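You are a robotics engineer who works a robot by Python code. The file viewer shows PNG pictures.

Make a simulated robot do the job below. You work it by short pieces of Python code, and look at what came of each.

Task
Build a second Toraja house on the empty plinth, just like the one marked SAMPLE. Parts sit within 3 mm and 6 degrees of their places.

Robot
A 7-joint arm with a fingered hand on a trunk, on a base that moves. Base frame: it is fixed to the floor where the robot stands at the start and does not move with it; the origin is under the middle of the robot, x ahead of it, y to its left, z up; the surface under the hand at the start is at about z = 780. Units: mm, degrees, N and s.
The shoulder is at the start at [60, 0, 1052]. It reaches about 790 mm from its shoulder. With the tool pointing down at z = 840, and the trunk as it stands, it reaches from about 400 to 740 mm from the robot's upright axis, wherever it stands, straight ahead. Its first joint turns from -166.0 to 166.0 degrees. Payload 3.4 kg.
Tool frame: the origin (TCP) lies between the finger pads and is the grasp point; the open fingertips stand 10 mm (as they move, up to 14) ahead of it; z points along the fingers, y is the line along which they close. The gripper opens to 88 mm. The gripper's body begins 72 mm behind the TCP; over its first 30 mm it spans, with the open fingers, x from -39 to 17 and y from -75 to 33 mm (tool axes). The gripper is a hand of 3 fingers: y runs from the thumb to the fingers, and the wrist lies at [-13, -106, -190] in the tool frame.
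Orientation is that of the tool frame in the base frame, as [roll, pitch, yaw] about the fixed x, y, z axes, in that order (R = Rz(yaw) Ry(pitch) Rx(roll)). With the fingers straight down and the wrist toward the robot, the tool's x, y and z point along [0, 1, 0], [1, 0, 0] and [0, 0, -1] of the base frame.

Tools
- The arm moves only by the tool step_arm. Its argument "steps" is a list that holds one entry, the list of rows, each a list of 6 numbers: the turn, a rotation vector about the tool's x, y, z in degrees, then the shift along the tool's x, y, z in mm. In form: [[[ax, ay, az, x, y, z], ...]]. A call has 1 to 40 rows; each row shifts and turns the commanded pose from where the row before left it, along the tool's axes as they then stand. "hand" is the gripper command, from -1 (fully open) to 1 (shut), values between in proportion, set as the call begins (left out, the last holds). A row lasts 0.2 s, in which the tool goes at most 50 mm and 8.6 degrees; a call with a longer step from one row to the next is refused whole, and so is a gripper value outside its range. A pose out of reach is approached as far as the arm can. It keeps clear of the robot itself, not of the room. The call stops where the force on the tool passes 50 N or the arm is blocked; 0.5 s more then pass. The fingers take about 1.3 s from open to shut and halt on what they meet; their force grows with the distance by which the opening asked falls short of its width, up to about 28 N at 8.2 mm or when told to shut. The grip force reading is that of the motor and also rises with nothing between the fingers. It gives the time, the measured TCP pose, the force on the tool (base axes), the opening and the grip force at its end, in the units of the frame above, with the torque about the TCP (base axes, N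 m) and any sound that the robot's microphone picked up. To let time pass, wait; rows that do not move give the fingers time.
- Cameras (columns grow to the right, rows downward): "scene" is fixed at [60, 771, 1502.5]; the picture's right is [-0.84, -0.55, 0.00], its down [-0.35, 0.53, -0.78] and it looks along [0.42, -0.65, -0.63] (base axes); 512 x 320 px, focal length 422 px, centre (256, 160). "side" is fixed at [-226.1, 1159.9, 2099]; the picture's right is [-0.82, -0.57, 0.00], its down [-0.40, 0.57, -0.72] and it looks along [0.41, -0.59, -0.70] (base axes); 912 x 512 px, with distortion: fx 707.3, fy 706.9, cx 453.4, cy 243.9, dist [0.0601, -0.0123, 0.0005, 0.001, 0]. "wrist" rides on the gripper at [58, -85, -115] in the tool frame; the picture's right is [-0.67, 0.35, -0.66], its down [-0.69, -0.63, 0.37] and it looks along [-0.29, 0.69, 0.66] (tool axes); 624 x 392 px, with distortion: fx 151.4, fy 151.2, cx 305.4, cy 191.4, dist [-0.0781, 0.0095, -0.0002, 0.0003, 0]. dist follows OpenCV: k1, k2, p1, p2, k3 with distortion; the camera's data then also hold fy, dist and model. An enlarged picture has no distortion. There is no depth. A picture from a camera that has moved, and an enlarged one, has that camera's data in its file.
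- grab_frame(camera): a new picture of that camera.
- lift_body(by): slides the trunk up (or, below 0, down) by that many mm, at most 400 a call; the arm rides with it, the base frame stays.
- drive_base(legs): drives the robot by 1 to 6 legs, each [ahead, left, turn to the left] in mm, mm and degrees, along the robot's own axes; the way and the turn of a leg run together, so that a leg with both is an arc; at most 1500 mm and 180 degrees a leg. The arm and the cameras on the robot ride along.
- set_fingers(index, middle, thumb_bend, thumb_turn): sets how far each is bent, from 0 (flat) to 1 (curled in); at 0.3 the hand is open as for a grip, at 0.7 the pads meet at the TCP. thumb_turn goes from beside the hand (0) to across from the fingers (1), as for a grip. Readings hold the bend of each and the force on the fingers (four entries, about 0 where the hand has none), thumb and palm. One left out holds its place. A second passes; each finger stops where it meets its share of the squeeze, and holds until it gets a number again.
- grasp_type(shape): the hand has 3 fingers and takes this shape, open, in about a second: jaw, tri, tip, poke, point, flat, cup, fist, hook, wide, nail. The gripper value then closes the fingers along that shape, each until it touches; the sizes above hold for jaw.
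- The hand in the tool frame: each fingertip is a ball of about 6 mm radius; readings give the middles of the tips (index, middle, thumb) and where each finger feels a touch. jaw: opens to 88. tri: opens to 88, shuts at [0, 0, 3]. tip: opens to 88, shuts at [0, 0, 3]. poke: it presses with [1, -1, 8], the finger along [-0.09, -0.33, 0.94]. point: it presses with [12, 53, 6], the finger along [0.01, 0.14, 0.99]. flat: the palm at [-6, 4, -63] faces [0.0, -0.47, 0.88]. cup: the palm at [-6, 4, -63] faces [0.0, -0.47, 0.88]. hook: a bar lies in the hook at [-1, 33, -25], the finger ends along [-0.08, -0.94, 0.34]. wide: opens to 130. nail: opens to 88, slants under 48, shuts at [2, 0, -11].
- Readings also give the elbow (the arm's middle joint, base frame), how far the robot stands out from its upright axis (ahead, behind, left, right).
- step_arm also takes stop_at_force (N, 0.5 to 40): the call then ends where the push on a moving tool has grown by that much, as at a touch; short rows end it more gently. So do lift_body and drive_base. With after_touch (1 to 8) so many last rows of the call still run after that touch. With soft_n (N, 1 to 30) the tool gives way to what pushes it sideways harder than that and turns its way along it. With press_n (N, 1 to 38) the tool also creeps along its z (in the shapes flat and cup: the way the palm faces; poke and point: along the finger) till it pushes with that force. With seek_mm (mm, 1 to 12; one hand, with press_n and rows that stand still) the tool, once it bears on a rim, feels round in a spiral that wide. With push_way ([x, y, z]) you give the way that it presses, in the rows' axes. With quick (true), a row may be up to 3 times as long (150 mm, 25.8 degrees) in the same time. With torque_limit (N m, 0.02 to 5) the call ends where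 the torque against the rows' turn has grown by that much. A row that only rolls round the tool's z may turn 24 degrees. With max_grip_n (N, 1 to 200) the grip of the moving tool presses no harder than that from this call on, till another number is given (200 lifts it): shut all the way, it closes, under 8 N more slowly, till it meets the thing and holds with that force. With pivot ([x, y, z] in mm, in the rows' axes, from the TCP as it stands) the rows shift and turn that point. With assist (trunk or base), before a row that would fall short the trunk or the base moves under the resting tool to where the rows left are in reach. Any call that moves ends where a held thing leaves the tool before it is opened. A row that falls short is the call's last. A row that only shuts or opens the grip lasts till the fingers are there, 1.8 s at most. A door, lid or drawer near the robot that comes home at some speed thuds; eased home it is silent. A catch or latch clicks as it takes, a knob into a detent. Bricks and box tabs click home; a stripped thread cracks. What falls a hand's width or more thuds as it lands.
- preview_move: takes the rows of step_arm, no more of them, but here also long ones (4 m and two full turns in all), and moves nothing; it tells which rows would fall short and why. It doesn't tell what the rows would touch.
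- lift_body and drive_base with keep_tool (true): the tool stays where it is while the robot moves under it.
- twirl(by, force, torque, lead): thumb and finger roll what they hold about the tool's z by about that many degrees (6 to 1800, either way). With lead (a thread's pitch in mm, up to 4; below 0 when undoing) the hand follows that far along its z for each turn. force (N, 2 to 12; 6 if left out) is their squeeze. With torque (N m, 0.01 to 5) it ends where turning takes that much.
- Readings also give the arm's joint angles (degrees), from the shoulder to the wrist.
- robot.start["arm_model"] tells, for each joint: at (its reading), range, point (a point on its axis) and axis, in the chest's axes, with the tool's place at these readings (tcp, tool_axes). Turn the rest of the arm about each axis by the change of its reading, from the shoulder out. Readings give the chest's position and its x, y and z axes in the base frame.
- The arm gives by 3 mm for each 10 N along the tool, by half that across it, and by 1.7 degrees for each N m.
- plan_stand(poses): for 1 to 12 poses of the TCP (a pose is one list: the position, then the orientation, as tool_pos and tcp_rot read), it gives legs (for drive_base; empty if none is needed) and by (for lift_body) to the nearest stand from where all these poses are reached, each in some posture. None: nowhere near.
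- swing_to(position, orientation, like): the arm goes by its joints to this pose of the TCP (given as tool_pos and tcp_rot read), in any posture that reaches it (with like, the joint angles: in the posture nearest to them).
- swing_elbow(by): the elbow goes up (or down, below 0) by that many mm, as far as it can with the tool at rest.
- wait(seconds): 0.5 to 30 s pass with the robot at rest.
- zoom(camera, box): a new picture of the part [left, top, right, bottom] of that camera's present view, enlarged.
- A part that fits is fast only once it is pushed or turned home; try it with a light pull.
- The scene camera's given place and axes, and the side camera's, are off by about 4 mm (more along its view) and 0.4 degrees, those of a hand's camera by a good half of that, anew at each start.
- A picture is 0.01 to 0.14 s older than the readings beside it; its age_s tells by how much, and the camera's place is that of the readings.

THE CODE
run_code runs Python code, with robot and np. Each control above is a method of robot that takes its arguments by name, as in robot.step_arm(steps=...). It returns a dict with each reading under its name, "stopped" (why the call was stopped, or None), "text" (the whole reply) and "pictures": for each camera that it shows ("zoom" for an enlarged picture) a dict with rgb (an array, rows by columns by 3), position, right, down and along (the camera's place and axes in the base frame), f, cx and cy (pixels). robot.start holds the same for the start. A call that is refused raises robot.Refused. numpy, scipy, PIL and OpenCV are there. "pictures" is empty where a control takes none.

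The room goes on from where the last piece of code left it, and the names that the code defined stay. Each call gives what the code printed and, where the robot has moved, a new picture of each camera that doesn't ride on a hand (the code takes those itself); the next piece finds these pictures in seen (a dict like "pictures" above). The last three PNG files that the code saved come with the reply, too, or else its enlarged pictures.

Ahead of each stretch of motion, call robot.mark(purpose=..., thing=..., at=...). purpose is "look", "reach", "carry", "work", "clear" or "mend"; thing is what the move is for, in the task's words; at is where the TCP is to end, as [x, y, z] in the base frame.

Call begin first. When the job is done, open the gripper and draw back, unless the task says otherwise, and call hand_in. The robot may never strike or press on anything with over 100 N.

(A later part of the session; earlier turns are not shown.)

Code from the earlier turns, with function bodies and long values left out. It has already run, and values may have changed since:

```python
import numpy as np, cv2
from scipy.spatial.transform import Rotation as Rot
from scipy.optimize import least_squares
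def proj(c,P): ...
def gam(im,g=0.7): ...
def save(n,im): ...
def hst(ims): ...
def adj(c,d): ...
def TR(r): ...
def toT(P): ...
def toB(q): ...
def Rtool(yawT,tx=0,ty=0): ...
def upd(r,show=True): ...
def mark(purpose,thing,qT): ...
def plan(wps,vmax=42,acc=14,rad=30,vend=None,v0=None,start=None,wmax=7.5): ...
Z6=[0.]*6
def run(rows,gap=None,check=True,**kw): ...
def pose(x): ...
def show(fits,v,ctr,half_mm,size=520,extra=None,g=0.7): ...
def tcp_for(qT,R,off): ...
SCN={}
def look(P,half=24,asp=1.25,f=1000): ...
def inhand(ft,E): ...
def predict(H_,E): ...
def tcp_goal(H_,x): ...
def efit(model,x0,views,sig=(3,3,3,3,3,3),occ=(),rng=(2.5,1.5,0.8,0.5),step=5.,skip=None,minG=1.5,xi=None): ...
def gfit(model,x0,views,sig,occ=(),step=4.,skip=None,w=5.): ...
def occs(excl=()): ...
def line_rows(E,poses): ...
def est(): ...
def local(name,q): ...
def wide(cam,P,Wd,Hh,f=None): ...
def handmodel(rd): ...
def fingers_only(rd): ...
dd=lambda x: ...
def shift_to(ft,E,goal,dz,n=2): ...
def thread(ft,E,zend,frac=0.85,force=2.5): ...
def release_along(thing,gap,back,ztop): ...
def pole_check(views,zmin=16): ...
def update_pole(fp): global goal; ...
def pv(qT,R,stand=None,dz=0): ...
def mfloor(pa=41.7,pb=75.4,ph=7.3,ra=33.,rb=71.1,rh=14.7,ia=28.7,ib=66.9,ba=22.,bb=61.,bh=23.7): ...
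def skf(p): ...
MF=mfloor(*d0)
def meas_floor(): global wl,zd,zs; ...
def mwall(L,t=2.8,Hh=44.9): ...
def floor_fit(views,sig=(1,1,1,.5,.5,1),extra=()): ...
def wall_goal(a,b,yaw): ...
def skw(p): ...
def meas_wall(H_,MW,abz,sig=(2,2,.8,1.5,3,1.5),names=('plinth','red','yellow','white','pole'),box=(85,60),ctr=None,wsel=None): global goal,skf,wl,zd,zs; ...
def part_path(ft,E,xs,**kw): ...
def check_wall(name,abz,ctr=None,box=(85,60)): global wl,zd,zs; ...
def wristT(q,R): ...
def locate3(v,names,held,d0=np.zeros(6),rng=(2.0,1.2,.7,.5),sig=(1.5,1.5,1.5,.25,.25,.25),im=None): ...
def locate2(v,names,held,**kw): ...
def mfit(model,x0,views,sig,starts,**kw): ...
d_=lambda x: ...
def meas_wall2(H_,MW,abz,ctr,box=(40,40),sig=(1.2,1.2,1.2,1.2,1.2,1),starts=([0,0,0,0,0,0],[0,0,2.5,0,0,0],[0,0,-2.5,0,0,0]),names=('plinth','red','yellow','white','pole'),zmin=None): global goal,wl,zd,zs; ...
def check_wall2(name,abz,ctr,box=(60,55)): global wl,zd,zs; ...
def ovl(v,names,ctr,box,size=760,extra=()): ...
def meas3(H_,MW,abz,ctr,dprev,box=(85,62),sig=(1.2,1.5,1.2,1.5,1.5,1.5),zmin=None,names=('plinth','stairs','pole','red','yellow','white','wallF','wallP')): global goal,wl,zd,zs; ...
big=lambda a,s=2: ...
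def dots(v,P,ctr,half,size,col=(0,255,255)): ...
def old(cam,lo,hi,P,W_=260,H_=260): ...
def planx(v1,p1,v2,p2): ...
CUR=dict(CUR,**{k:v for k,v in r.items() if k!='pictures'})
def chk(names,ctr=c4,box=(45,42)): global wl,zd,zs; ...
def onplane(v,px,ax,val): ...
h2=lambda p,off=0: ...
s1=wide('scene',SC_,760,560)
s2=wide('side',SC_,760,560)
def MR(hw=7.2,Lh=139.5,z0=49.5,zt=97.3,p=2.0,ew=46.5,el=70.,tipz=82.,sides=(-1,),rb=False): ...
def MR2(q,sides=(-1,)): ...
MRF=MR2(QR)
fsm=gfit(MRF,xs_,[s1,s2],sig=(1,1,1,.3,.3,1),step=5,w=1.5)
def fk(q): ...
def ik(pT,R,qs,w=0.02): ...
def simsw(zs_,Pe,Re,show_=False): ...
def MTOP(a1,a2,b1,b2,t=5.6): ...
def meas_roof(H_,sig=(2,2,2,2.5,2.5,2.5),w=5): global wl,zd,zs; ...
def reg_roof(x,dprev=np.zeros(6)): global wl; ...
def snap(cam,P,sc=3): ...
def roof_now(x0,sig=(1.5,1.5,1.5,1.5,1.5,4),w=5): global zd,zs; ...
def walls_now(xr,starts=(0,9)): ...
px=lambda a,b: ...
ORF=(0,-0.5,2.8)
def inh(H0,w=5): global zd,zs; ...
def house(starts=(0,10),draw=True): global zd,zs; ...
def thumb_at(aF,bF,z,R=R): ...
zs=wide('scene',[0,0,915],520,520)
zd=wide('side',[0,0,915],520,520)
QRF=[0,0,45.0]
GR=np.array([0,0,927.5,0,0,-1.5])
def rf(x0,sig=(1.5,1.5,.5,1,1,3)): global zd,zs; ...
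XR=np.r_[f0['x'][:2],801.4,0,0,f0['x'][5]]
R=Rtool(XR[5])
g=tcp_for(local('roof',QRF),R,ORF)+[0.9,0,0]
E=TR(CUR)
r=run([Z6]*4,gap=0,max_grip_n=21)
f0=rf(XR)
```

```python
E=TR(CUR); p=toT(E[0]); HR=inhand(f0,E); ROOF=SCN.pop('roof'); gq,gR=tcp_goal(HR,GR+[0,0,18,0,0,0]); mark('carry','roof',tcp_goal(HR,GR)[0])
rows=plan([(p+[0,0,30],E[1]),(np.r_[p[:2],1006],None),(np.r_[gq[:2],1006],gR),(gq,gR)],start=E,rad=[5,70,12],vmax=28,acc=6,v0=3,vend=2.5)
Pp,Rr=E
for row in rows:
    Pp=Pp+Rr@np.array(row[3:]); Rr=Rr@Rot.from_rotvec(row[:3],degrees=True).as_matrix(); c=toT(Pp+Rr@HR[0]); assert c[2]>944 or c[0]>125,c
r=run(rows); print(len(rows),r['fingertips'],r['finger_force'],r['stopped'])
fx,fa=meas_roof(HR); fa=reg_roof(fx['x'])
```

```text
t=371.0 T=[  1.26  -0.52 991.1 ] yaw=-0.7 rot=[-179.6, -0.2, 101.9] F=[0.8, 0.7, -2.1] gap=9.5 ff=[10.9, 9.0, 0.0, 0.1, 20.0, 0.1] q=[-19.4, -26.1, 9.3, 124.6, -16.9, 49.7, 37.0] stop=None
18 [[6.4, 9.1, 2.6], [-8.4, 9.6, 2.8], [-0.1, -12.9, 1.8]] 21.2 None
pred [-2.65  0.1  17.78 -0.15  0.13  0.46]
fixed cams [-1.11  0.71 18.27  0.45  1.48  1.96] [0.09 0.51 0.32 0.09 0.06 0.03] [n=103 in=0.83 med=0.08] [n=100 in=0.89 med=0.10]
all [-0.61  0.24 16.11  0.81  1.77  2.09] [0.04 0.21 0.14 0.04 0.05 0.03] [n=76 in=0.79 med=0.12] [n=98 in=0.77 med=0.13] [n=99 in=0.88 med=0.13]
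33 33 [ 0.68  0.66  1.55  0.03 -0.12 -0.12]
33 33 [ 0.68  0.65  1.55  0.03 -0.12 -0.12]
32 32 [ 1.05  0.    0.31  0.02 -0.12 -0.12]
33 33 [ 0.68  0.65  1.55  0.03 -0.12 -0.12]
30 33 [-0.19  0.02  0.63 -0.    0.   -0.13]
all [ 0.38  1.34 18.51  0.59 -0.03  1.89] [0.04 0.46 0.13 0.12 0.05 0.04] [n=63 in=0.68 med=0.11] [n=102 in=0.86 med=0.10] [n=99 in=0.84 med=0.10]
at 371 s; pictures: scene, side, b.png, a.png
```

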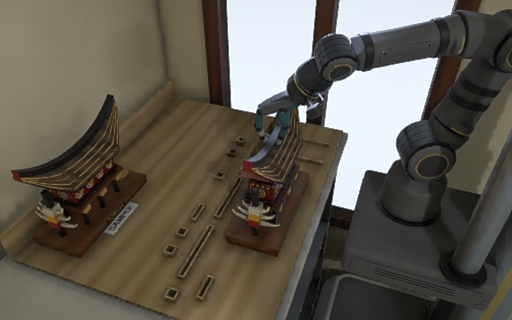

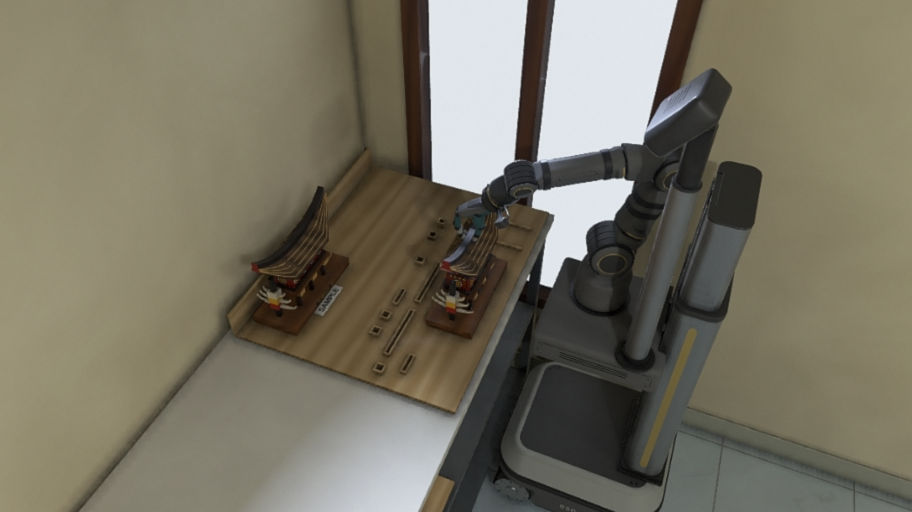

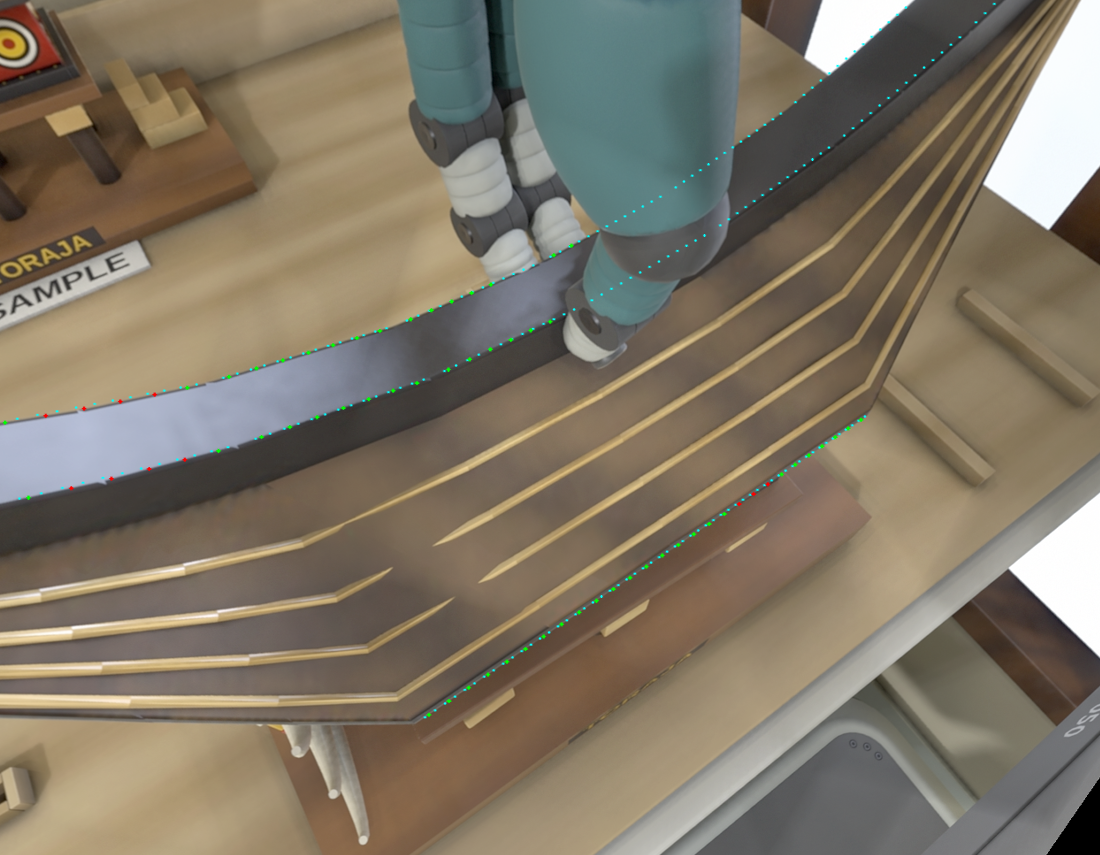

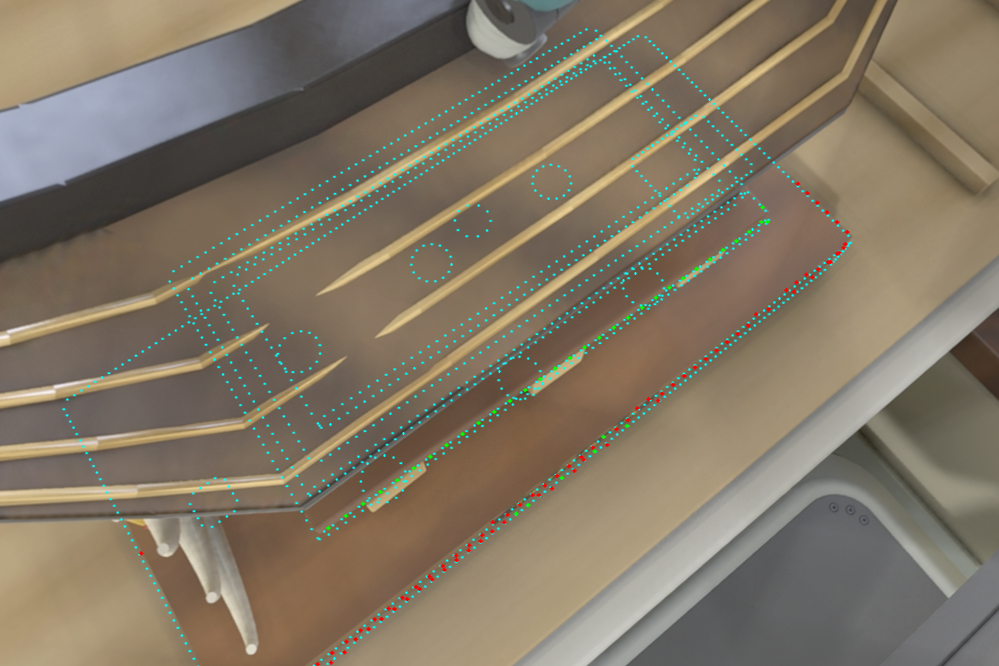

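```python
def eave_dots(x): 
    t,Rp=pose(x); return [toT(t+Rp@[-47.13,y,0]) for y in np.linspace(-70.6,70.6,19)]
ce=np.array([-46,45,946.]); ims=[]
for x_ in (fx['x'],fa['x']):
    ims+= [dots(zs,eave_dots(x_),ce,24,380,(0,255,0)),dots(zd,eave_dots(x_),ce,24,380,(0,255,0))]
save('a.png',hst(ims))
w=look([-46,0,946],half=34,f=1100,asp=1.7); 
im=gam(w['rgb']).copy()
for P_,col in ((eave_dots(fx['x']),(0,255,0)),([local('floor',[-41,y,8.5]) for y in (-80,80)],(255,0,0))):
    for q_ in P_: c_=np.ravel(proj(w,toB(q_))); cv2.circle(im,(int(round(c_[0])),int(round(c_[1]))),3,col,-1)
print(MF); save('b.png',cv2.resize(im,None,fx=0.6,fy=0.6,interpolation=cv2.INTER_AREA))
```

```text
[('box', (0, 0, np.float64(3.571605596440899)), (np.float64(41.90181547943258), np.float64(75.74151794530029), np.float64(3.571605596440899)), 'top'), ('box', (0, 0, np.float64(10.741355691795883)), (np.float64(33.086427353849594), np.float64(71.92523967739356), np.float64(3.598144498914085)), 'top'), ('hole', (0, 0, np.float64(10.741355691795883)), (np.float64(28.662255723533693), np.float64(67.46430230161643), np.float64(3.598144498914085))), ('box', (0, 0, np.float64(18.99582618144357)), (np.float64(22.33646991402372), np.float64(61.17263840071158), np.float64(4.6563259907336)), 'top'), ('ring', (0, 0, np.float64(23.652152172177168)), 4.8)]
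at 371 s; pictures: a.png, b.png
```

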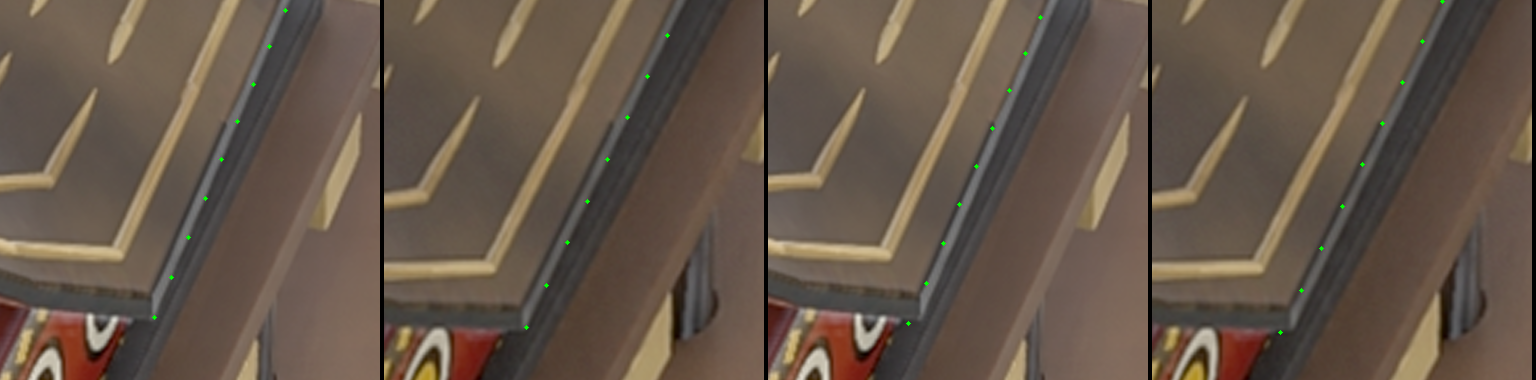

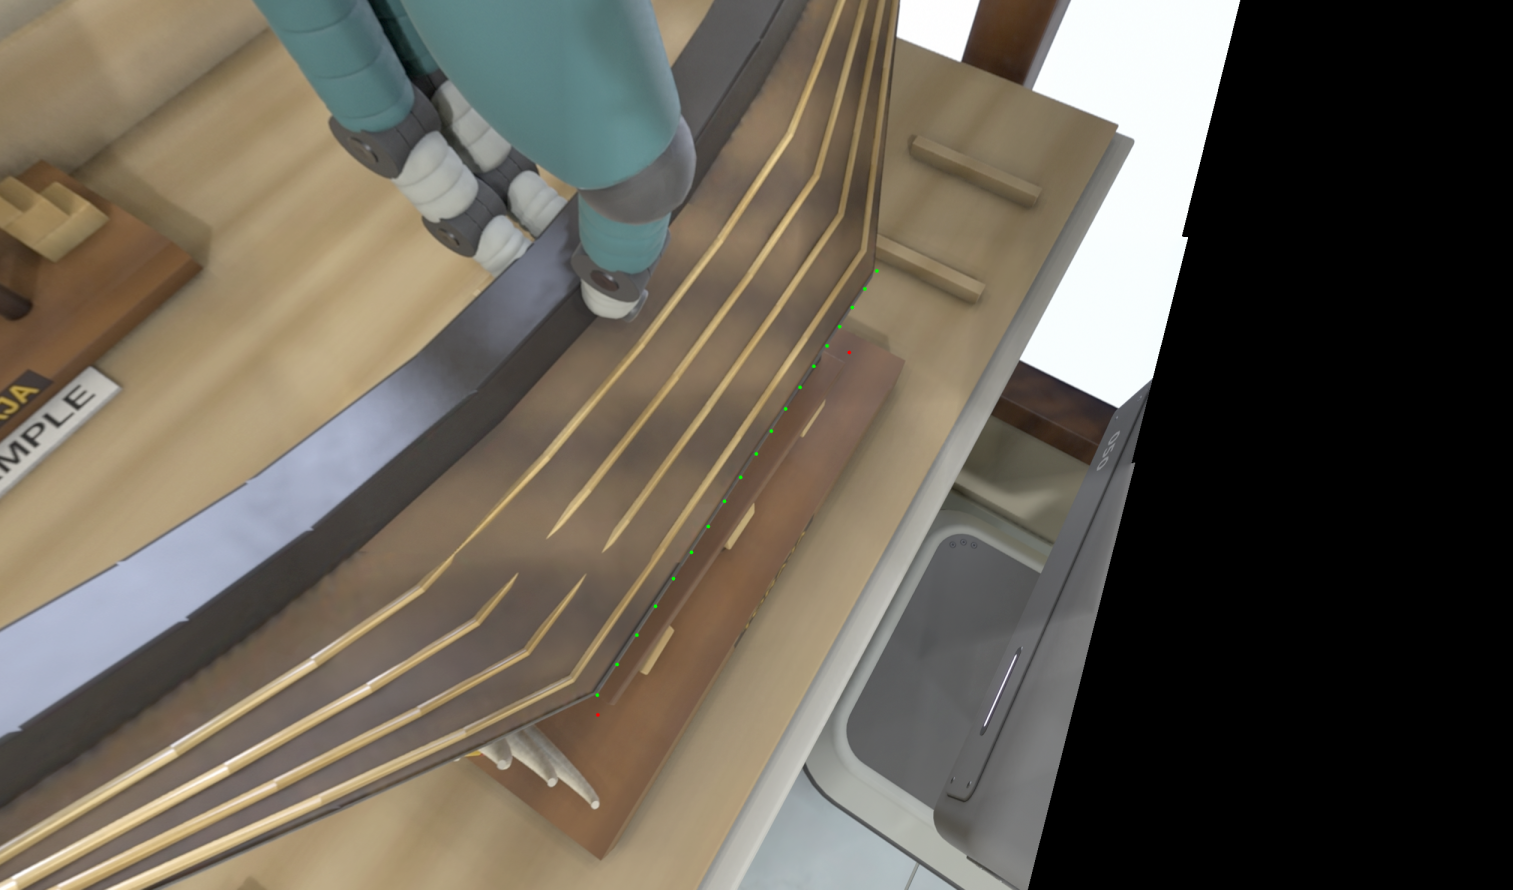

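```python
ft=dict(x=fx['x'].copy()); E=TR(CUR); dl=ft['x']-GR
xs=[GR+np.r_[dl[:2]*0.7,17,dl[3:]*0.7],GR+np.r_[dl[:2]*0.3,14.8,dl[3:]*0.3],GR+[0,0,12.5,0,0,0],GR+[0,0,11,0,0,0]]
HR3=part_path(ft,E,xs); print(CUR['fingertips'],CUR['finger_force'])
def mr(H_):
    global zs,zd
    x0=predict(H_,TR(CUR)); zs=wide('scene',[0,0,945],640,800); zd=wide('side',[0,0,945],640,800)
    f=gfit(MRF,x0,[zs,zd],sig=(1.5,1.5,.6,2,2,3),occ=occs(),step=5,w=4); print('pred',x0-GR); print('fit ',f['x']-GR,f['sd'],f['txt'])
    ce=np.array([-44,45,f['x'][2]]); save('a.png',hst([show([f],zs,toB([0,0,955]),(100,135),size=400),dots(zs,eave_dots(f['x']),ce,32,540,(0,255,0)),dots(zd,eave_dots(f['x']),ce,32,540,(0,255,0))])); return f
fx=mr(HR3)
```

```text
t=372.2 T=[  2.    -0.89 986.7 ] yaw=-2.8 rot=[179.1, 0.0, 99.8] F=[-0.7, -0.5, -2.3] gap=9.5 ff=[11.4, 8.2, 0.0, 0.0, 19.7, 0.0] q=[-17.8, -26.6, 11.7, 126.3, -19.1, 48.5, 41.3] stop=None
part z above goal ~ 13.9
[[6.4, 9.1, 2.6], [-8.4, 9.6, 2.8], [1.3, -12.7, 2.8]] 21.2
pred [ 0.7   0.22 13.82  0.23  0.17 -0.15]
fit  [-0.42 -0.97 12.97 -0.4   0.12 -1.55] [0.08 0.33 0.27 0.04 0.05 0.02] [n=101 in=0.85 med=0.11] [n=106 in=0.83 med=0.14]
at 372 s; pictures: scene, side, a.png
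```

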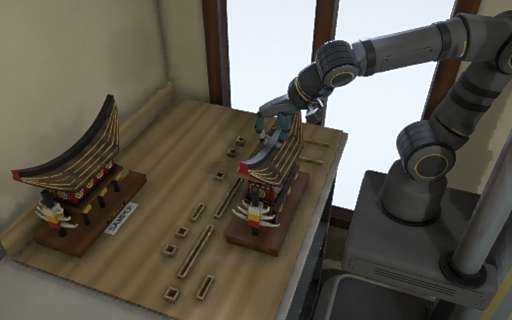

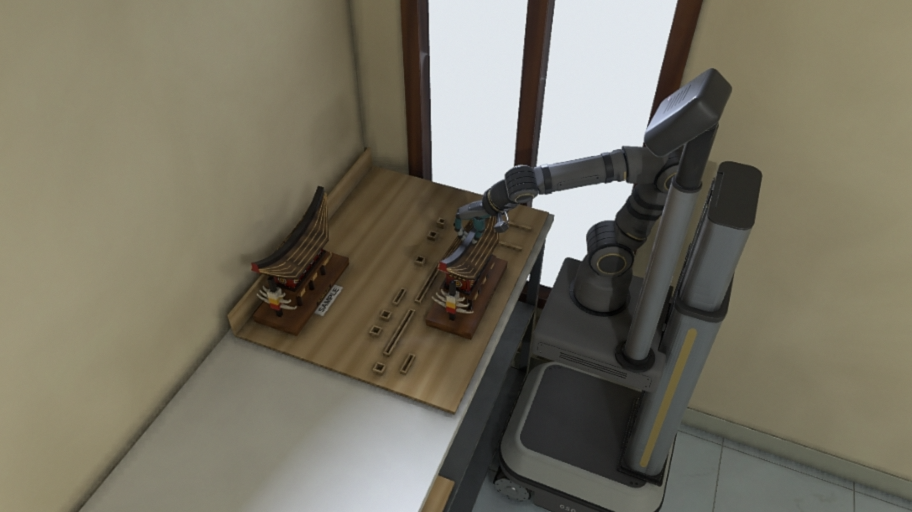

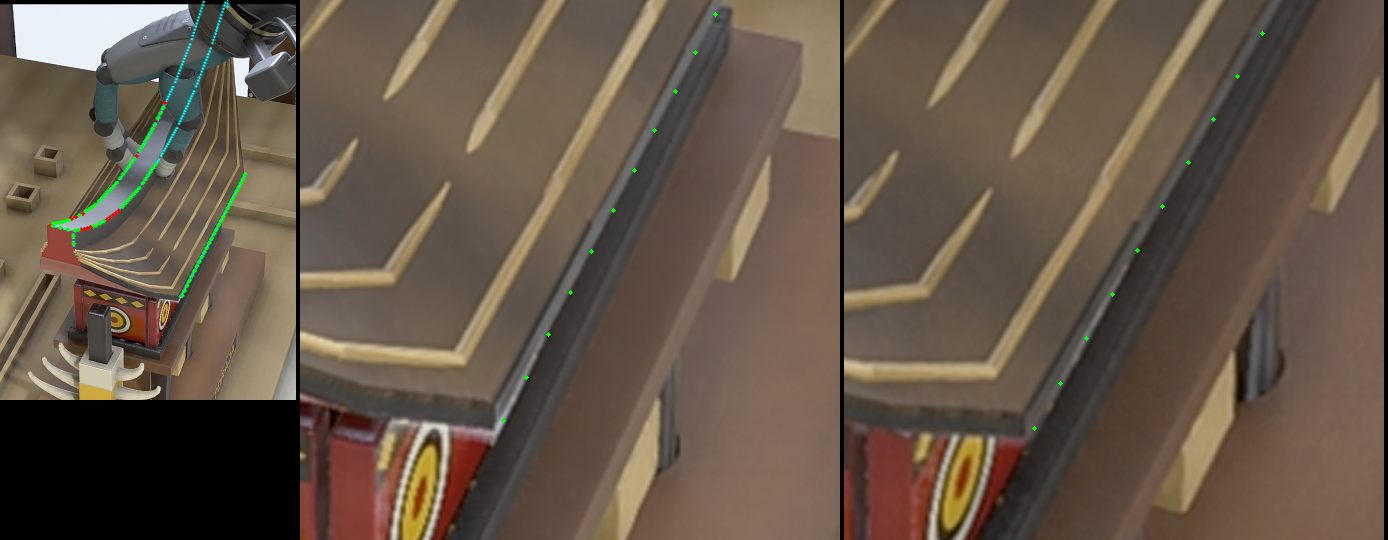

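```python
ft=dict(x=fx['x'].copy()); ft['x'][1]+=0.25; ft['x'][2]+=0.2; E=TR(CUR); dl=ft['x']-GR
xs=[GR+np.r_[dl[:2]*0.6,12.4,dl[3:]*0.6],GR+np.r_[dl[:2]*0.25,11.2,dl[3:]*0.25],GR+[0,0,10,0,0,0]]
HR4=part_path(ft,E,xs); print(CUR['fingertips'],CUR['finger_force']); fx=mr(HR4)
```

```text
t=373.2 T=[  2.56  -0.2  982.9 ] yaw=-1.8 rot=[179.0, -0.4, 100.9] F=[0.4, -0.1, -2.6] gap=9.5 ff=[11.4, 8.4, 0.0, 0.0, 19.8, 0.0] q=[-18.4, -26.9, 10.8, 127.4, -18.4, 46.9, 40.0] stop=None
part z above goal ~ 9.4
[[6.4, 9.1, 2.6], [-8.4, 9.6, 2.8], [1.3, -12.7, 2.8]] 20.8
pred [ 0.23  0.25  9.37 -0.01  0.   -0.45]
fit  [ 1.9   0.56  7.88  0.51 -1.58 -0.56] [0.08 0.35 0.28 0.05 0.05 0.03] [n=100 in=0.90 med=0.08] [n=100 in=0.83 med=0.10]
at 373 s; pictures: scene, side, a.png
```

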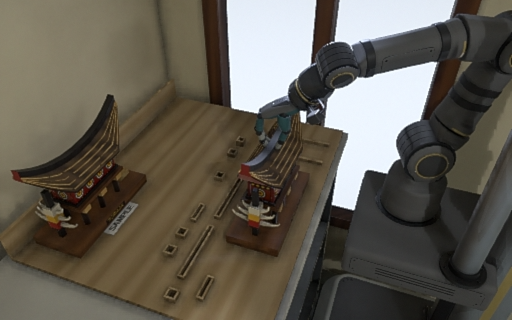

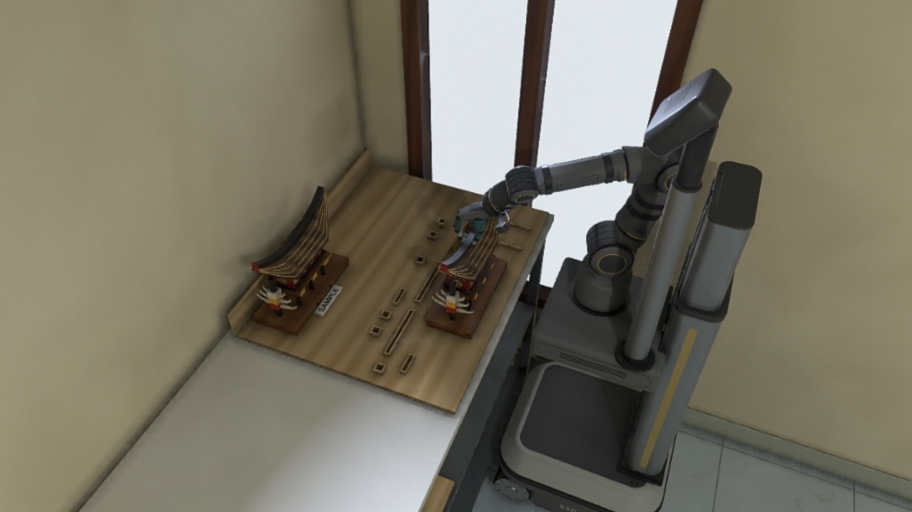

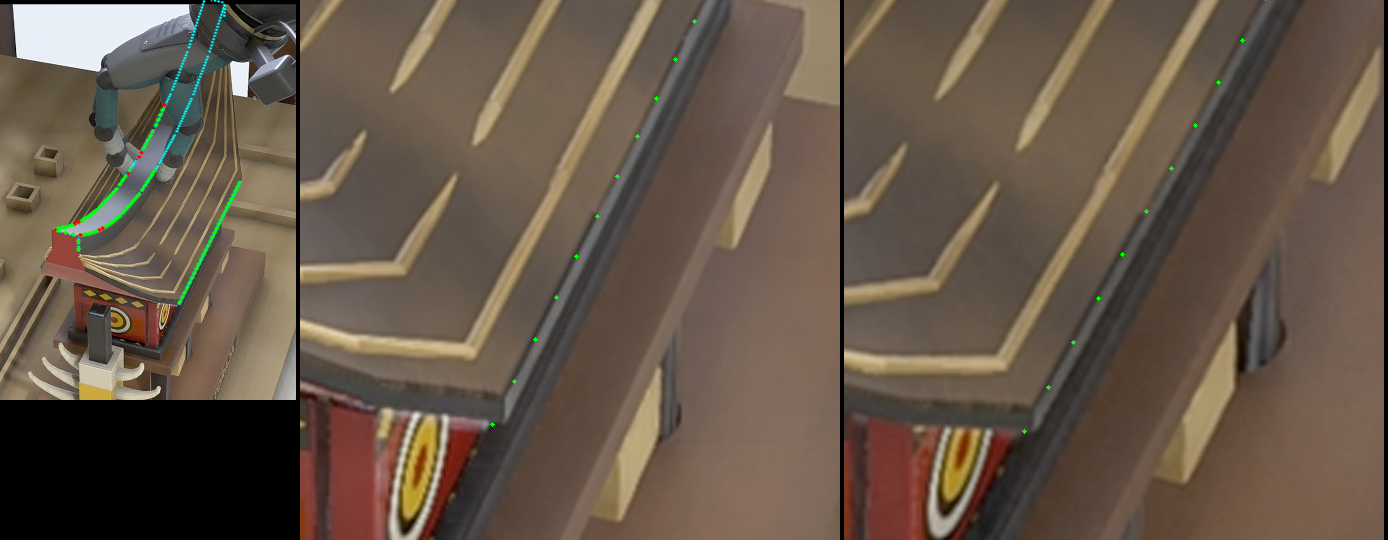

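```python
MRE=MRF+[('seg',(-47.13,-70.6,3.0),(-47.13,70.6,3.0)),('seg',(-47.13,70.6,0),(-20,70.6,0))]
x0=predict(HR4,TR(CUR))
fs=mfit(MRE,x0,[zs,zd],(1.,1.,.5,1,1,2),[[0,0,0,0,0,0],[0,0,0,0.4,0,0],[-0.5,0.5,0,0,0.5,0]],occ=occs(),step=5,w=1.2)
for f in fs: print(f['score'],f['x']-GR,f['txt'])
fx=fs[0]; ce=np.array([-44,45,fx['x'][2]]); save('a.png',hst([show([fx],zs,toB([0,0,955]),(100,135),size=400),dots(zs,eave_dots(fx['x']),ce,32,540,(0,255,0)),dots(zd,eave_dots(fx['x']),ce,32,540,(0,255,0))]))
```

```text
232 [ 0.03 -0.39  9.1  -0.02 -0.31 -0.57] [n=133 in=0.88 med=0.14] [n=136 in=0.85 med=0.12]
231 [ 0.05 -0.49  9.05 -0.03 -0.31 -0.58] [n=133 in=0.88 med=0.14] [n=137 in=0.83 med=0.12]
230 [ 0.05 -0.49  9.05 -0.03 -0.31 -0.58] [n=133 in=0.87 med=0.15] [n=137 in=0.83 med=0.12]
at 373 s; pictures: a.png
```

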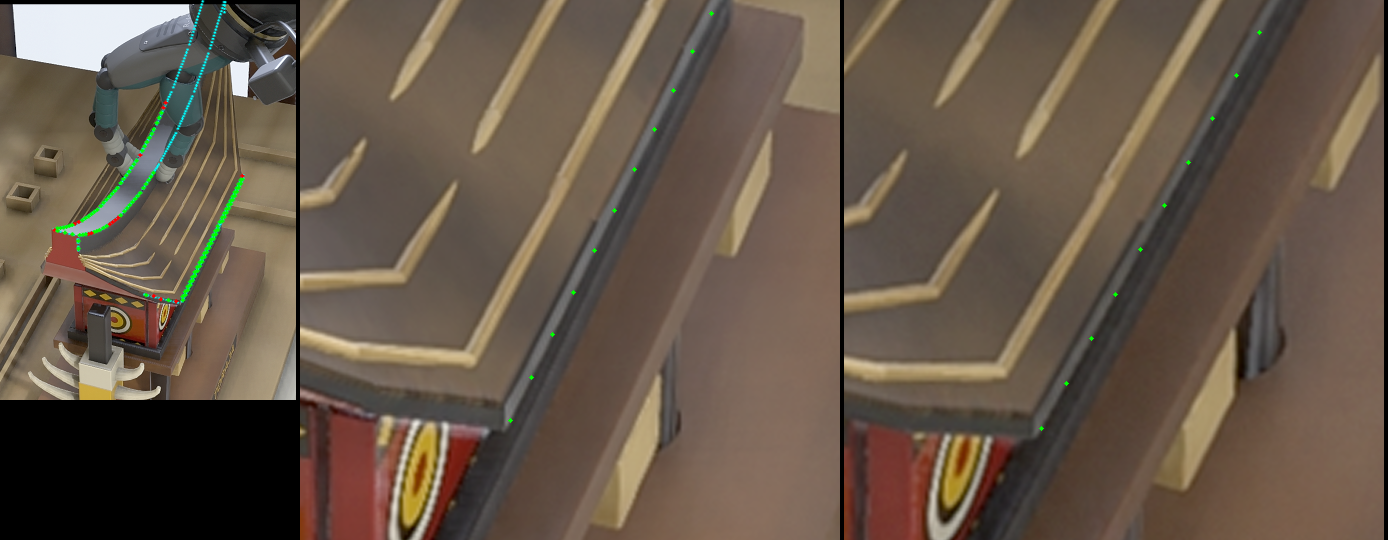

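```python
def cdots(x,s):
    t,Rp=pose(x); return [toT(t+Rp@[-47.13,s*70.6,z]) for z in (0,3)]
top=[];bot=[]
for s in (1,-1):
    for v in (s1,s2): P_=cdots(fsm['x'],s); top.append(dots(v,P_,P_[0],9,380,(0,255,0)))
    for v in (zs,zd): P_=cdots(fx['x'],s); bot.append(dots(v,P_,P_[0],9,380,(0,255,0)))
save('a.png',np.vstack([hst(top),hst(bot)]))
```

```text
at 373 s; pictures: a.png
```

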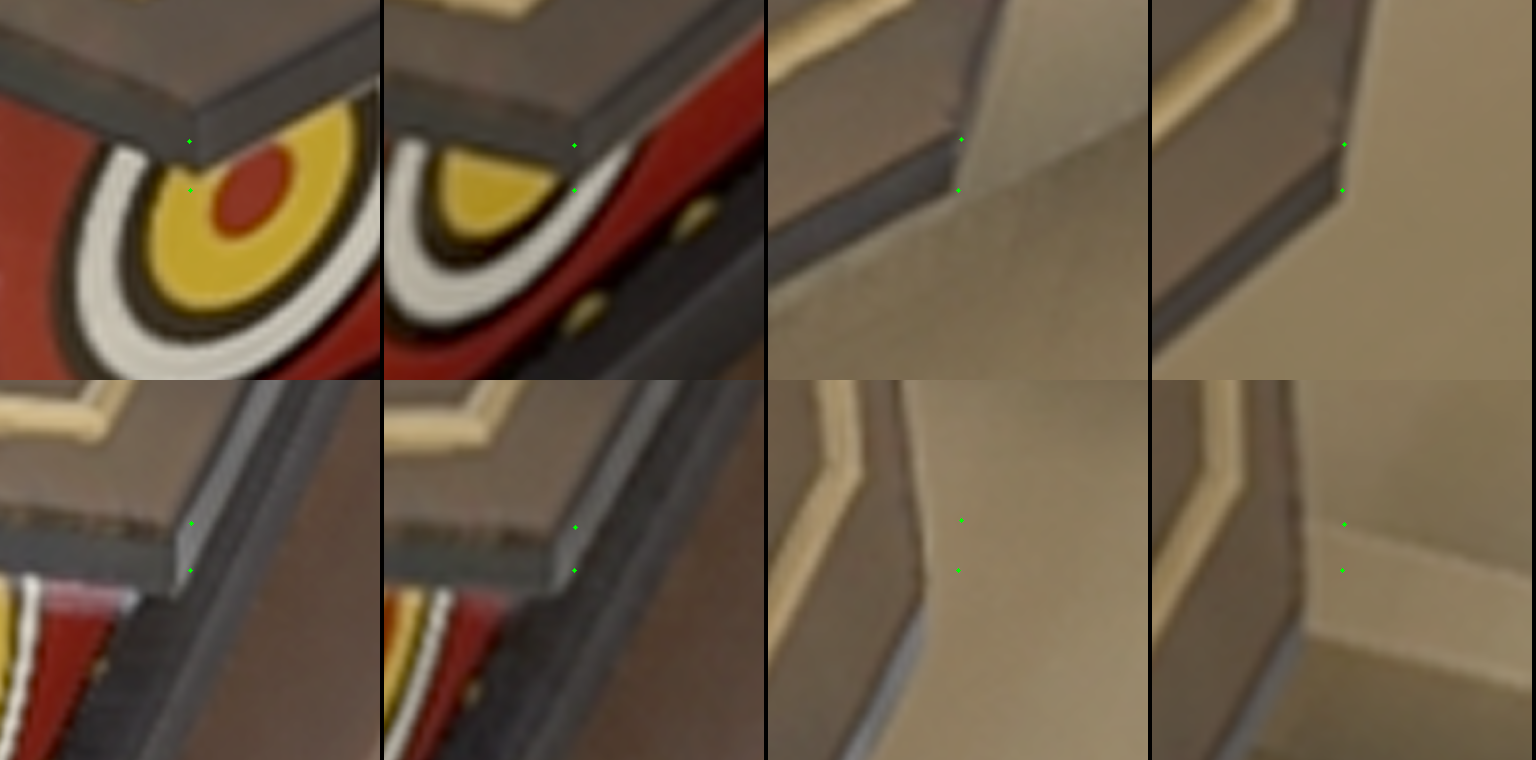

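```python
def corner_views(x):
    global CV
    CV=[]; ims=[]
    for s in (1,-1):
        P_=cdots(x,s); w=look(P_[0],half=5,f=2200,asp=1.0); CV.append((w,P_[0])); ims.append(dots(w,P_,P_[0],9,380,(0,255,0)))
    for s in (1,-1):
        P_=[local('floor',[-41.9,s*75.74,z]) for z in (7.14,0)]; w=look(P_[0],half=4,f=2200,asp=1.0); CV.append((w,P_[0])); ims.append(dots(w,P_,P_[0],9,380,(0,255,0)))
    top=[]
    for s in (1,-1):
        for v in (zs,zd): P_=cdots(x,s); CV.append((v,P_[0])); top.append(dots(v,P_,P_[0],9,380,(0,255,0)))
    save('a.png',np.vstack([hst(ims),hst(top)]))
corner_views(fx['x'])
```

```text
at 373 s; pictures: a.png
```

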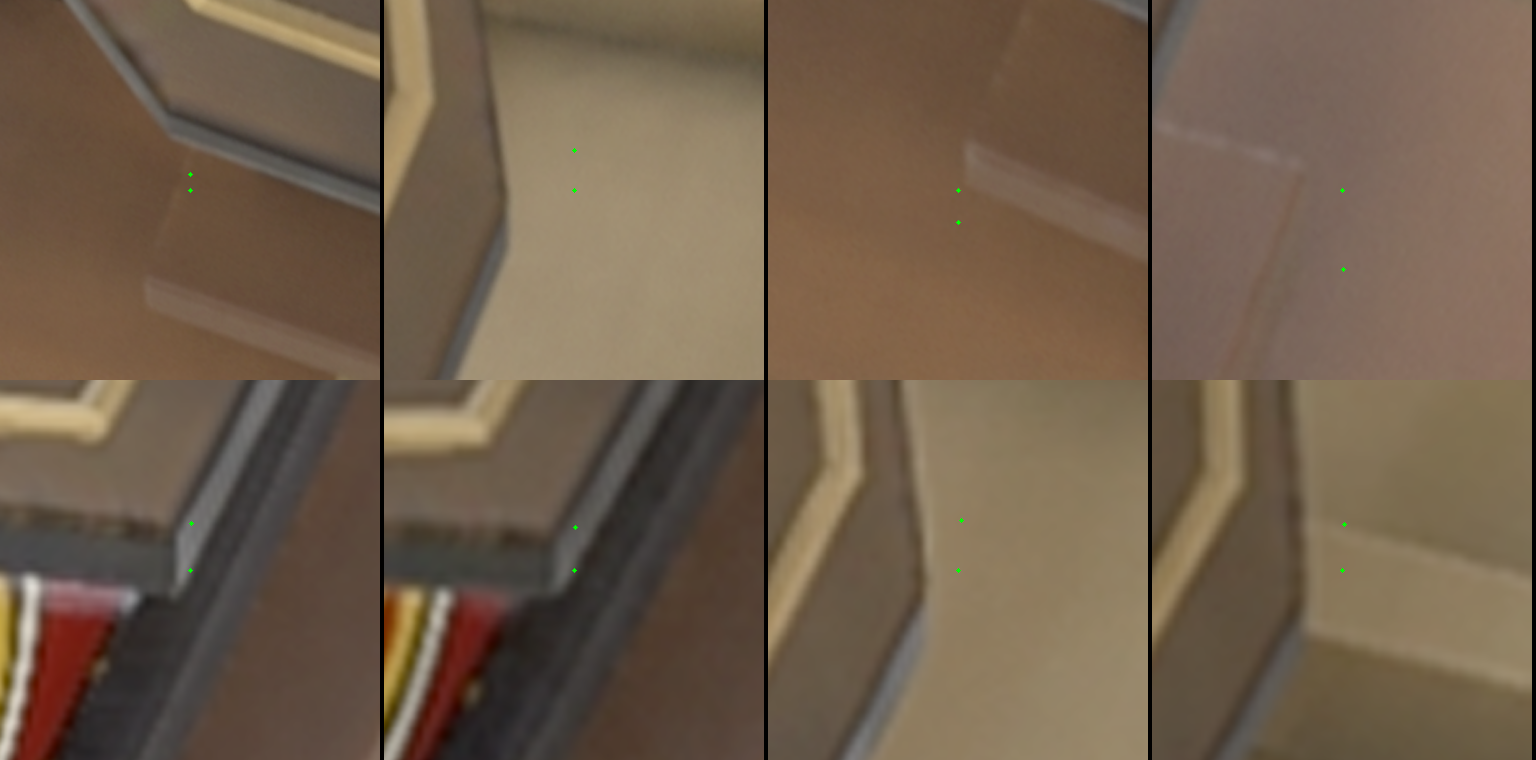

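```python
def uncrop(i,px,half=9,size=380):
    v,ctr=CV[i]; c=np.ravel(proj(v,toB(ctr))); k=np.linalg.norm(np.ravel(proj(v,toB(ctr)+v['right']))-c); s=size/(2*half*k); return c+(np.array(px,float)-size/2)/s,k
def solve(fx,picks):
    # picks: (view index, 'roof'|'floor', local point, pixel in the crop)
    O=[(i,kind,np.array(P_,float))+uncrop(i,px) for i,kind,P_,px in picks]; x0=fx['x']
    def res(y):
        t,Rp=pose(x0+y[:6]); out=[]
        for i,kind,P_,q_,k in O:
            v=CV[i][0]; v=adj(v,y[6:12]) if i<4 else v
            X=t+Rp@(P_+[0,np.sign(P_[1])*y[12],0]) if kind=='roof' else toB(local('floor',P_)); out+=list((np.ravel(proj(v,X))-q_)/k/0.25)
        e=np.concatenate([((proj(m[0],m[1]@Rp.T+t)-m[2])*m[3]).sum(1)/m[4] for m in fx['M']])/0.25
        return np.r_[out,0.4*np.sign(e)*np.sqrt(np.log1p(e*e)),y[6:9]/1.5,y[9:12]/0.2,y[12]/0.5]
    o=least_squares(res,np.zeros(13)); sd=np.sqrt(np.diag(np.linalg.inv(o.jac.T@o.jac))); print('roof-goal',x0+o.x[:6]-GR,'sd',sd[:6],'cam',o.x[6:12],'el',o.x[12]); print(np.round(o.fun[:2*len(O)]*0.25,2)); return x0+o.x[:6]
A_,B_=-47.13,70.3
picks=[(0,'roof',(A_,B_,0),(170,137)),(1,'roof',(A_,-B_,0),(123,250)),(1,'roof',(A_,-B_,3.75),(122,200)),(2,'floor',(-41.9,75.74,7.14),(200,143)),(3,'floor',(-41.9,-75.74,7.14),(151,162)),
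       (4,'roof',(A_,B_,0),(175,217)),(5,'roof',(A_,B_,0),(169,214)),(6,'roof',(A_,-B_,3.75),(154,205)),(7,'roof',(A_,-B_,3.75),(150,210)),(7,'roof',(A_,-B_,0),(153,258))]
xs_=solve(fx,picks)
```

```text
roof-goal [ 0.7   1.91  7.29  0.98 -0.13 -0.34] sd [0.13 0.36 0.47 0.09 0.18 0.07] cam [-0.92 -0.67 -1.01  0.01  0.23  0.04] el -0.33268579864128234
[-0.04 -0.07 -0.06 -0.12 -0.05 -0.15  0.09  0.17  0.05  0.33 -0.04 -0.08  0.17  0.07  0.14 -0.06  0.16 -0.1  -0.13  0.37]
at 373 s; pictures: none, as the robot has not moved
```

```python
ft=dict(x=xs_.copy()); E=TR(CUR); dl=xs_-GR
xs=[GR+np.r_[dl[:2]*0.5,7.6,dl[3:]*0.5],GR+[0,0,7.6,0,0,0]]
HR5=part_path(ft,E,xs); print(CUR['fingertips'],CUR['finger_force'])
x0=predict(HR5,TR(CUR)); print('pred',x0-GR); zs=wide('scene',[0,0,945],640,800); zd=wide('side',[0,0,945],640,800)
MRE=MRF+[('seg',(-47.13,-70,3.75),(-47.13,70,3.75))]
fx=efit(MRE,x0,[zs,zd],sig=(.7,.5,.5,.15,.7,2),occ=occs(),rng=(2.0,1.0,.7,.5),step=5); print('edges',fx['x']-GR,fx['txt']); corner_views(fx['x'])
```

```text
t=373.9 T=[  1.18  -2.24 983.8 ] yaw=-1.1 rot=[179.0, 0.3, 101.5] F=[0.7, 0.4, -2.5] gap=9.4 ff=[11.7, 8.4, 0.1, 0.0, 20.3, 0.0] q=[-18.6, -26.8, 10.8, 127.2, -18.6, 47.4, 39.3] stop=None
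part z above goal ~ 8.2
[[6.4, 9.1, 2.6], [-8.6, 8.8, 2.6], [1.3, -12.7, 2.8]] 21.1
pred [-0.72 -0.74  8.17  0.28 -0.11  0.27]
edges [-0.03  0.63  7.57 -0.72 -0.1  -1.82] [n=125 in=0.87 med=0.05] [n=124 in=0.83 med=0.10]
at 374 s; pictures: scene, side, a.png
```

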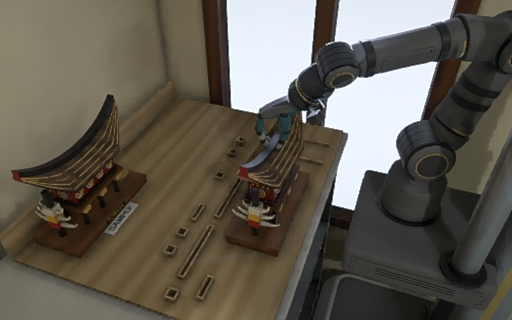

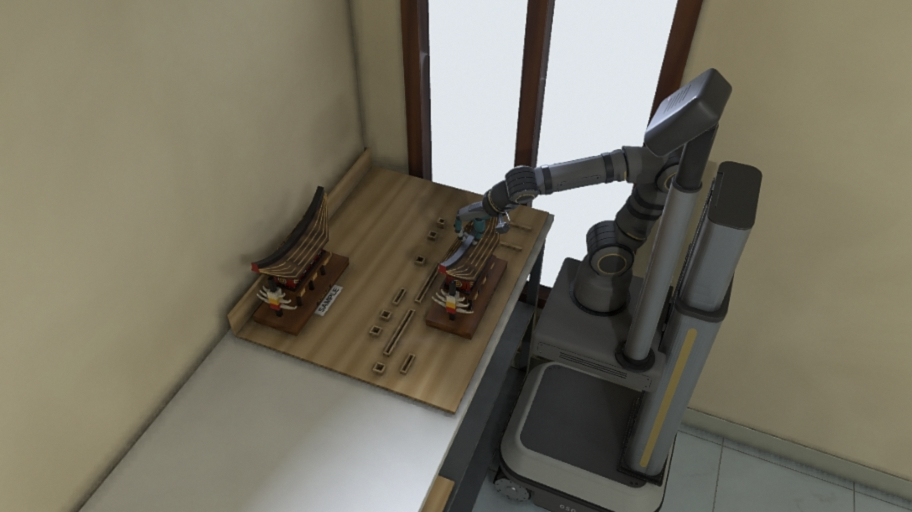

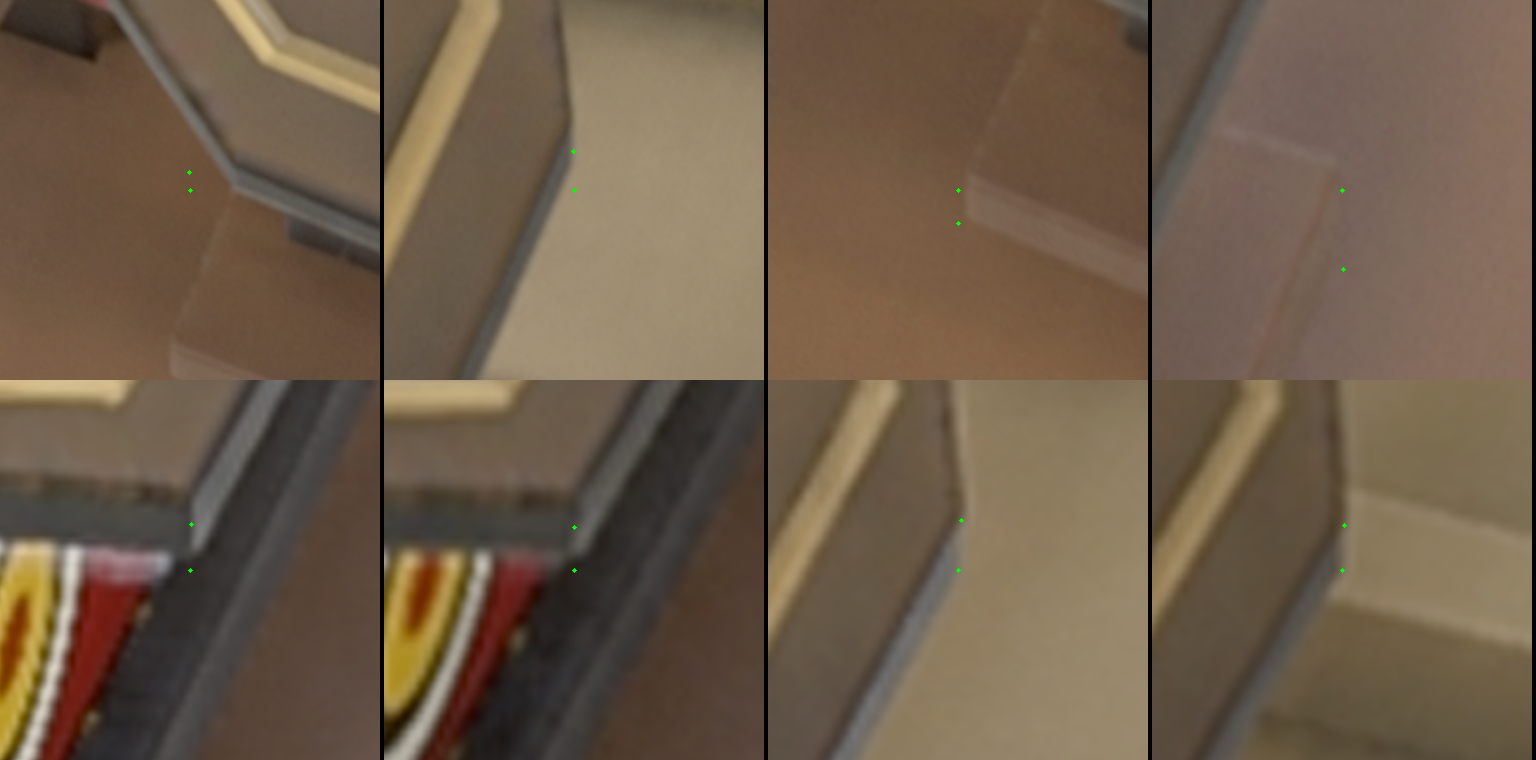

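```python
B_=70.1
picks=[(0,'roof',(A_,B_,0),(234,192)),(1,'roof',(A_,-B_,0),(187,178)),(1,'roof',(A_,-B_,3.75),(187,126)),(2,'floor',(-41.9,75.74,7.14),(202,175)),(3,'floor',(-41.9,-75.74,7.14),(186,166)),
       (4,'roof',(A_,B_,0),(191,175)),(5,'roof',(A_,B_,0),(190,176)),(6,'roof',(A_,-B_,3.75),(193,133)),(7,'roof',(A_,-B_,3.75),(188,142)),(7,'roof',(A_,-B_,0),(190,196))]
xs_=solve(fx,picks)
```

```text
roof-goal [ 0.11 -0.11  7.23 -0.89 -0.17 -1.96] sd [0.13 0.36 0.46 0.09 0.19 0.07] cam [-0.04  0.32 -0.85 -0.01  0.14  0.08] el -0.339226192929689
[-0.05 -0.13 -0.02 -0.12 -0.05  0.02  0.07  0.19  0.02  0.14  0.12  0.14  0.26 -0.01 -0.07  0.05  0.1  -0.1  -0.1   0.01]
at 374 s; pictures: none, as the robot has not moved
```

```python
ft=dict(x=xs_.copy()); E=TR(CUR); dl=xs_-GR; z0=CUR['tool_pos'][2]; rem=np.r_[0,0,0,-0.25,0,-0.3]
xs=[GR+np.r_[0,0,7.5,dl[3:]*0.55],GR+rem+[0,0,7.2,0,0,0]]+[GR+rem+[0,0,z,0,0,0] for z in (5.6,3.4,1.4,-0.3,-1.6,-2.8)]
HR6=part_path(ft,E,xs,stop_at_force=3.6); zr=xs_[2]+CUR['tool_pos'][2]-z0-GR[2]; print(CUR['fingertips'],CUR['finger_force'])
if zr<2.0:
    E=est(); p=toT(E[0]); mark('clear','roof',p+[0,0,40])
    r=run([Z6]+plan([(p+[0,0,40],E[1])],start=E,vend=10),gap=34,check=False)
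zs=wide('scene',[0,0,945],640,800); zd=wide('side',[0,0,945],640,800)
fx=gfit(MRE,GR+[0,0,max(zr,0) if zr>=2 else 0,0,0,0],[zs,zd],sig=(1.5,1.5,.3,.2,.3,3),occ=occs(),step=5,w=4); print('roof',fx['x']-GR,fx['txt'])
save('a.png',hst([show([fx],zs,toB([0,0,945]),(100,135),size=480),dots(zs,[],[0,55,910],55,600),dots(zd,[],[0,55,910],55,600)]))
```

```text
t=376.5 T=[  3.84  -1.82 974.3 ] yaw=0.5 rot=[179.3, -0.1, 103.1] F=[0.3, 0.4, -1.6] gap=9.4 ff=[11.9, 8.5, 0.1, 0.0, 20.4, 0.1] q=[-19.2, -26.8, 9.5, 128.7, -17.8, 45.2, 37.3] stop=stopped in row 8: the force on the tool changed by as much as was asked; the commanded pose now lies on the row's line, as far along as the tool got
part z above goal ~ -2.3
[[6.4, 9.1, 2.6], [-8.6, 8.8, 2.6], [1.3, -12.7, 2.8]] 20.7
t=378.8 T=[   0.86   -1.86 1013.5 ] yaw=0.5 rot=[179.3, -0.1, 103.1] F=[-0.6, 0.8, 0.4] gap=32.5 ff=[0.1, 0.1, 0.1, 0.0, 0.1, 0.0] q=[-19.8, -27.2, 8.5, 122.0, -16.3, 52.0, 34.3] stop=None
roof [-0.59 -0.95  0.28 -0.33  0.94 -0.53] [n=143 in=0.89 med=0.06] [n=137 in=0.78 med=0.12]
at 379 s; pictures: scene, side, a.png
```

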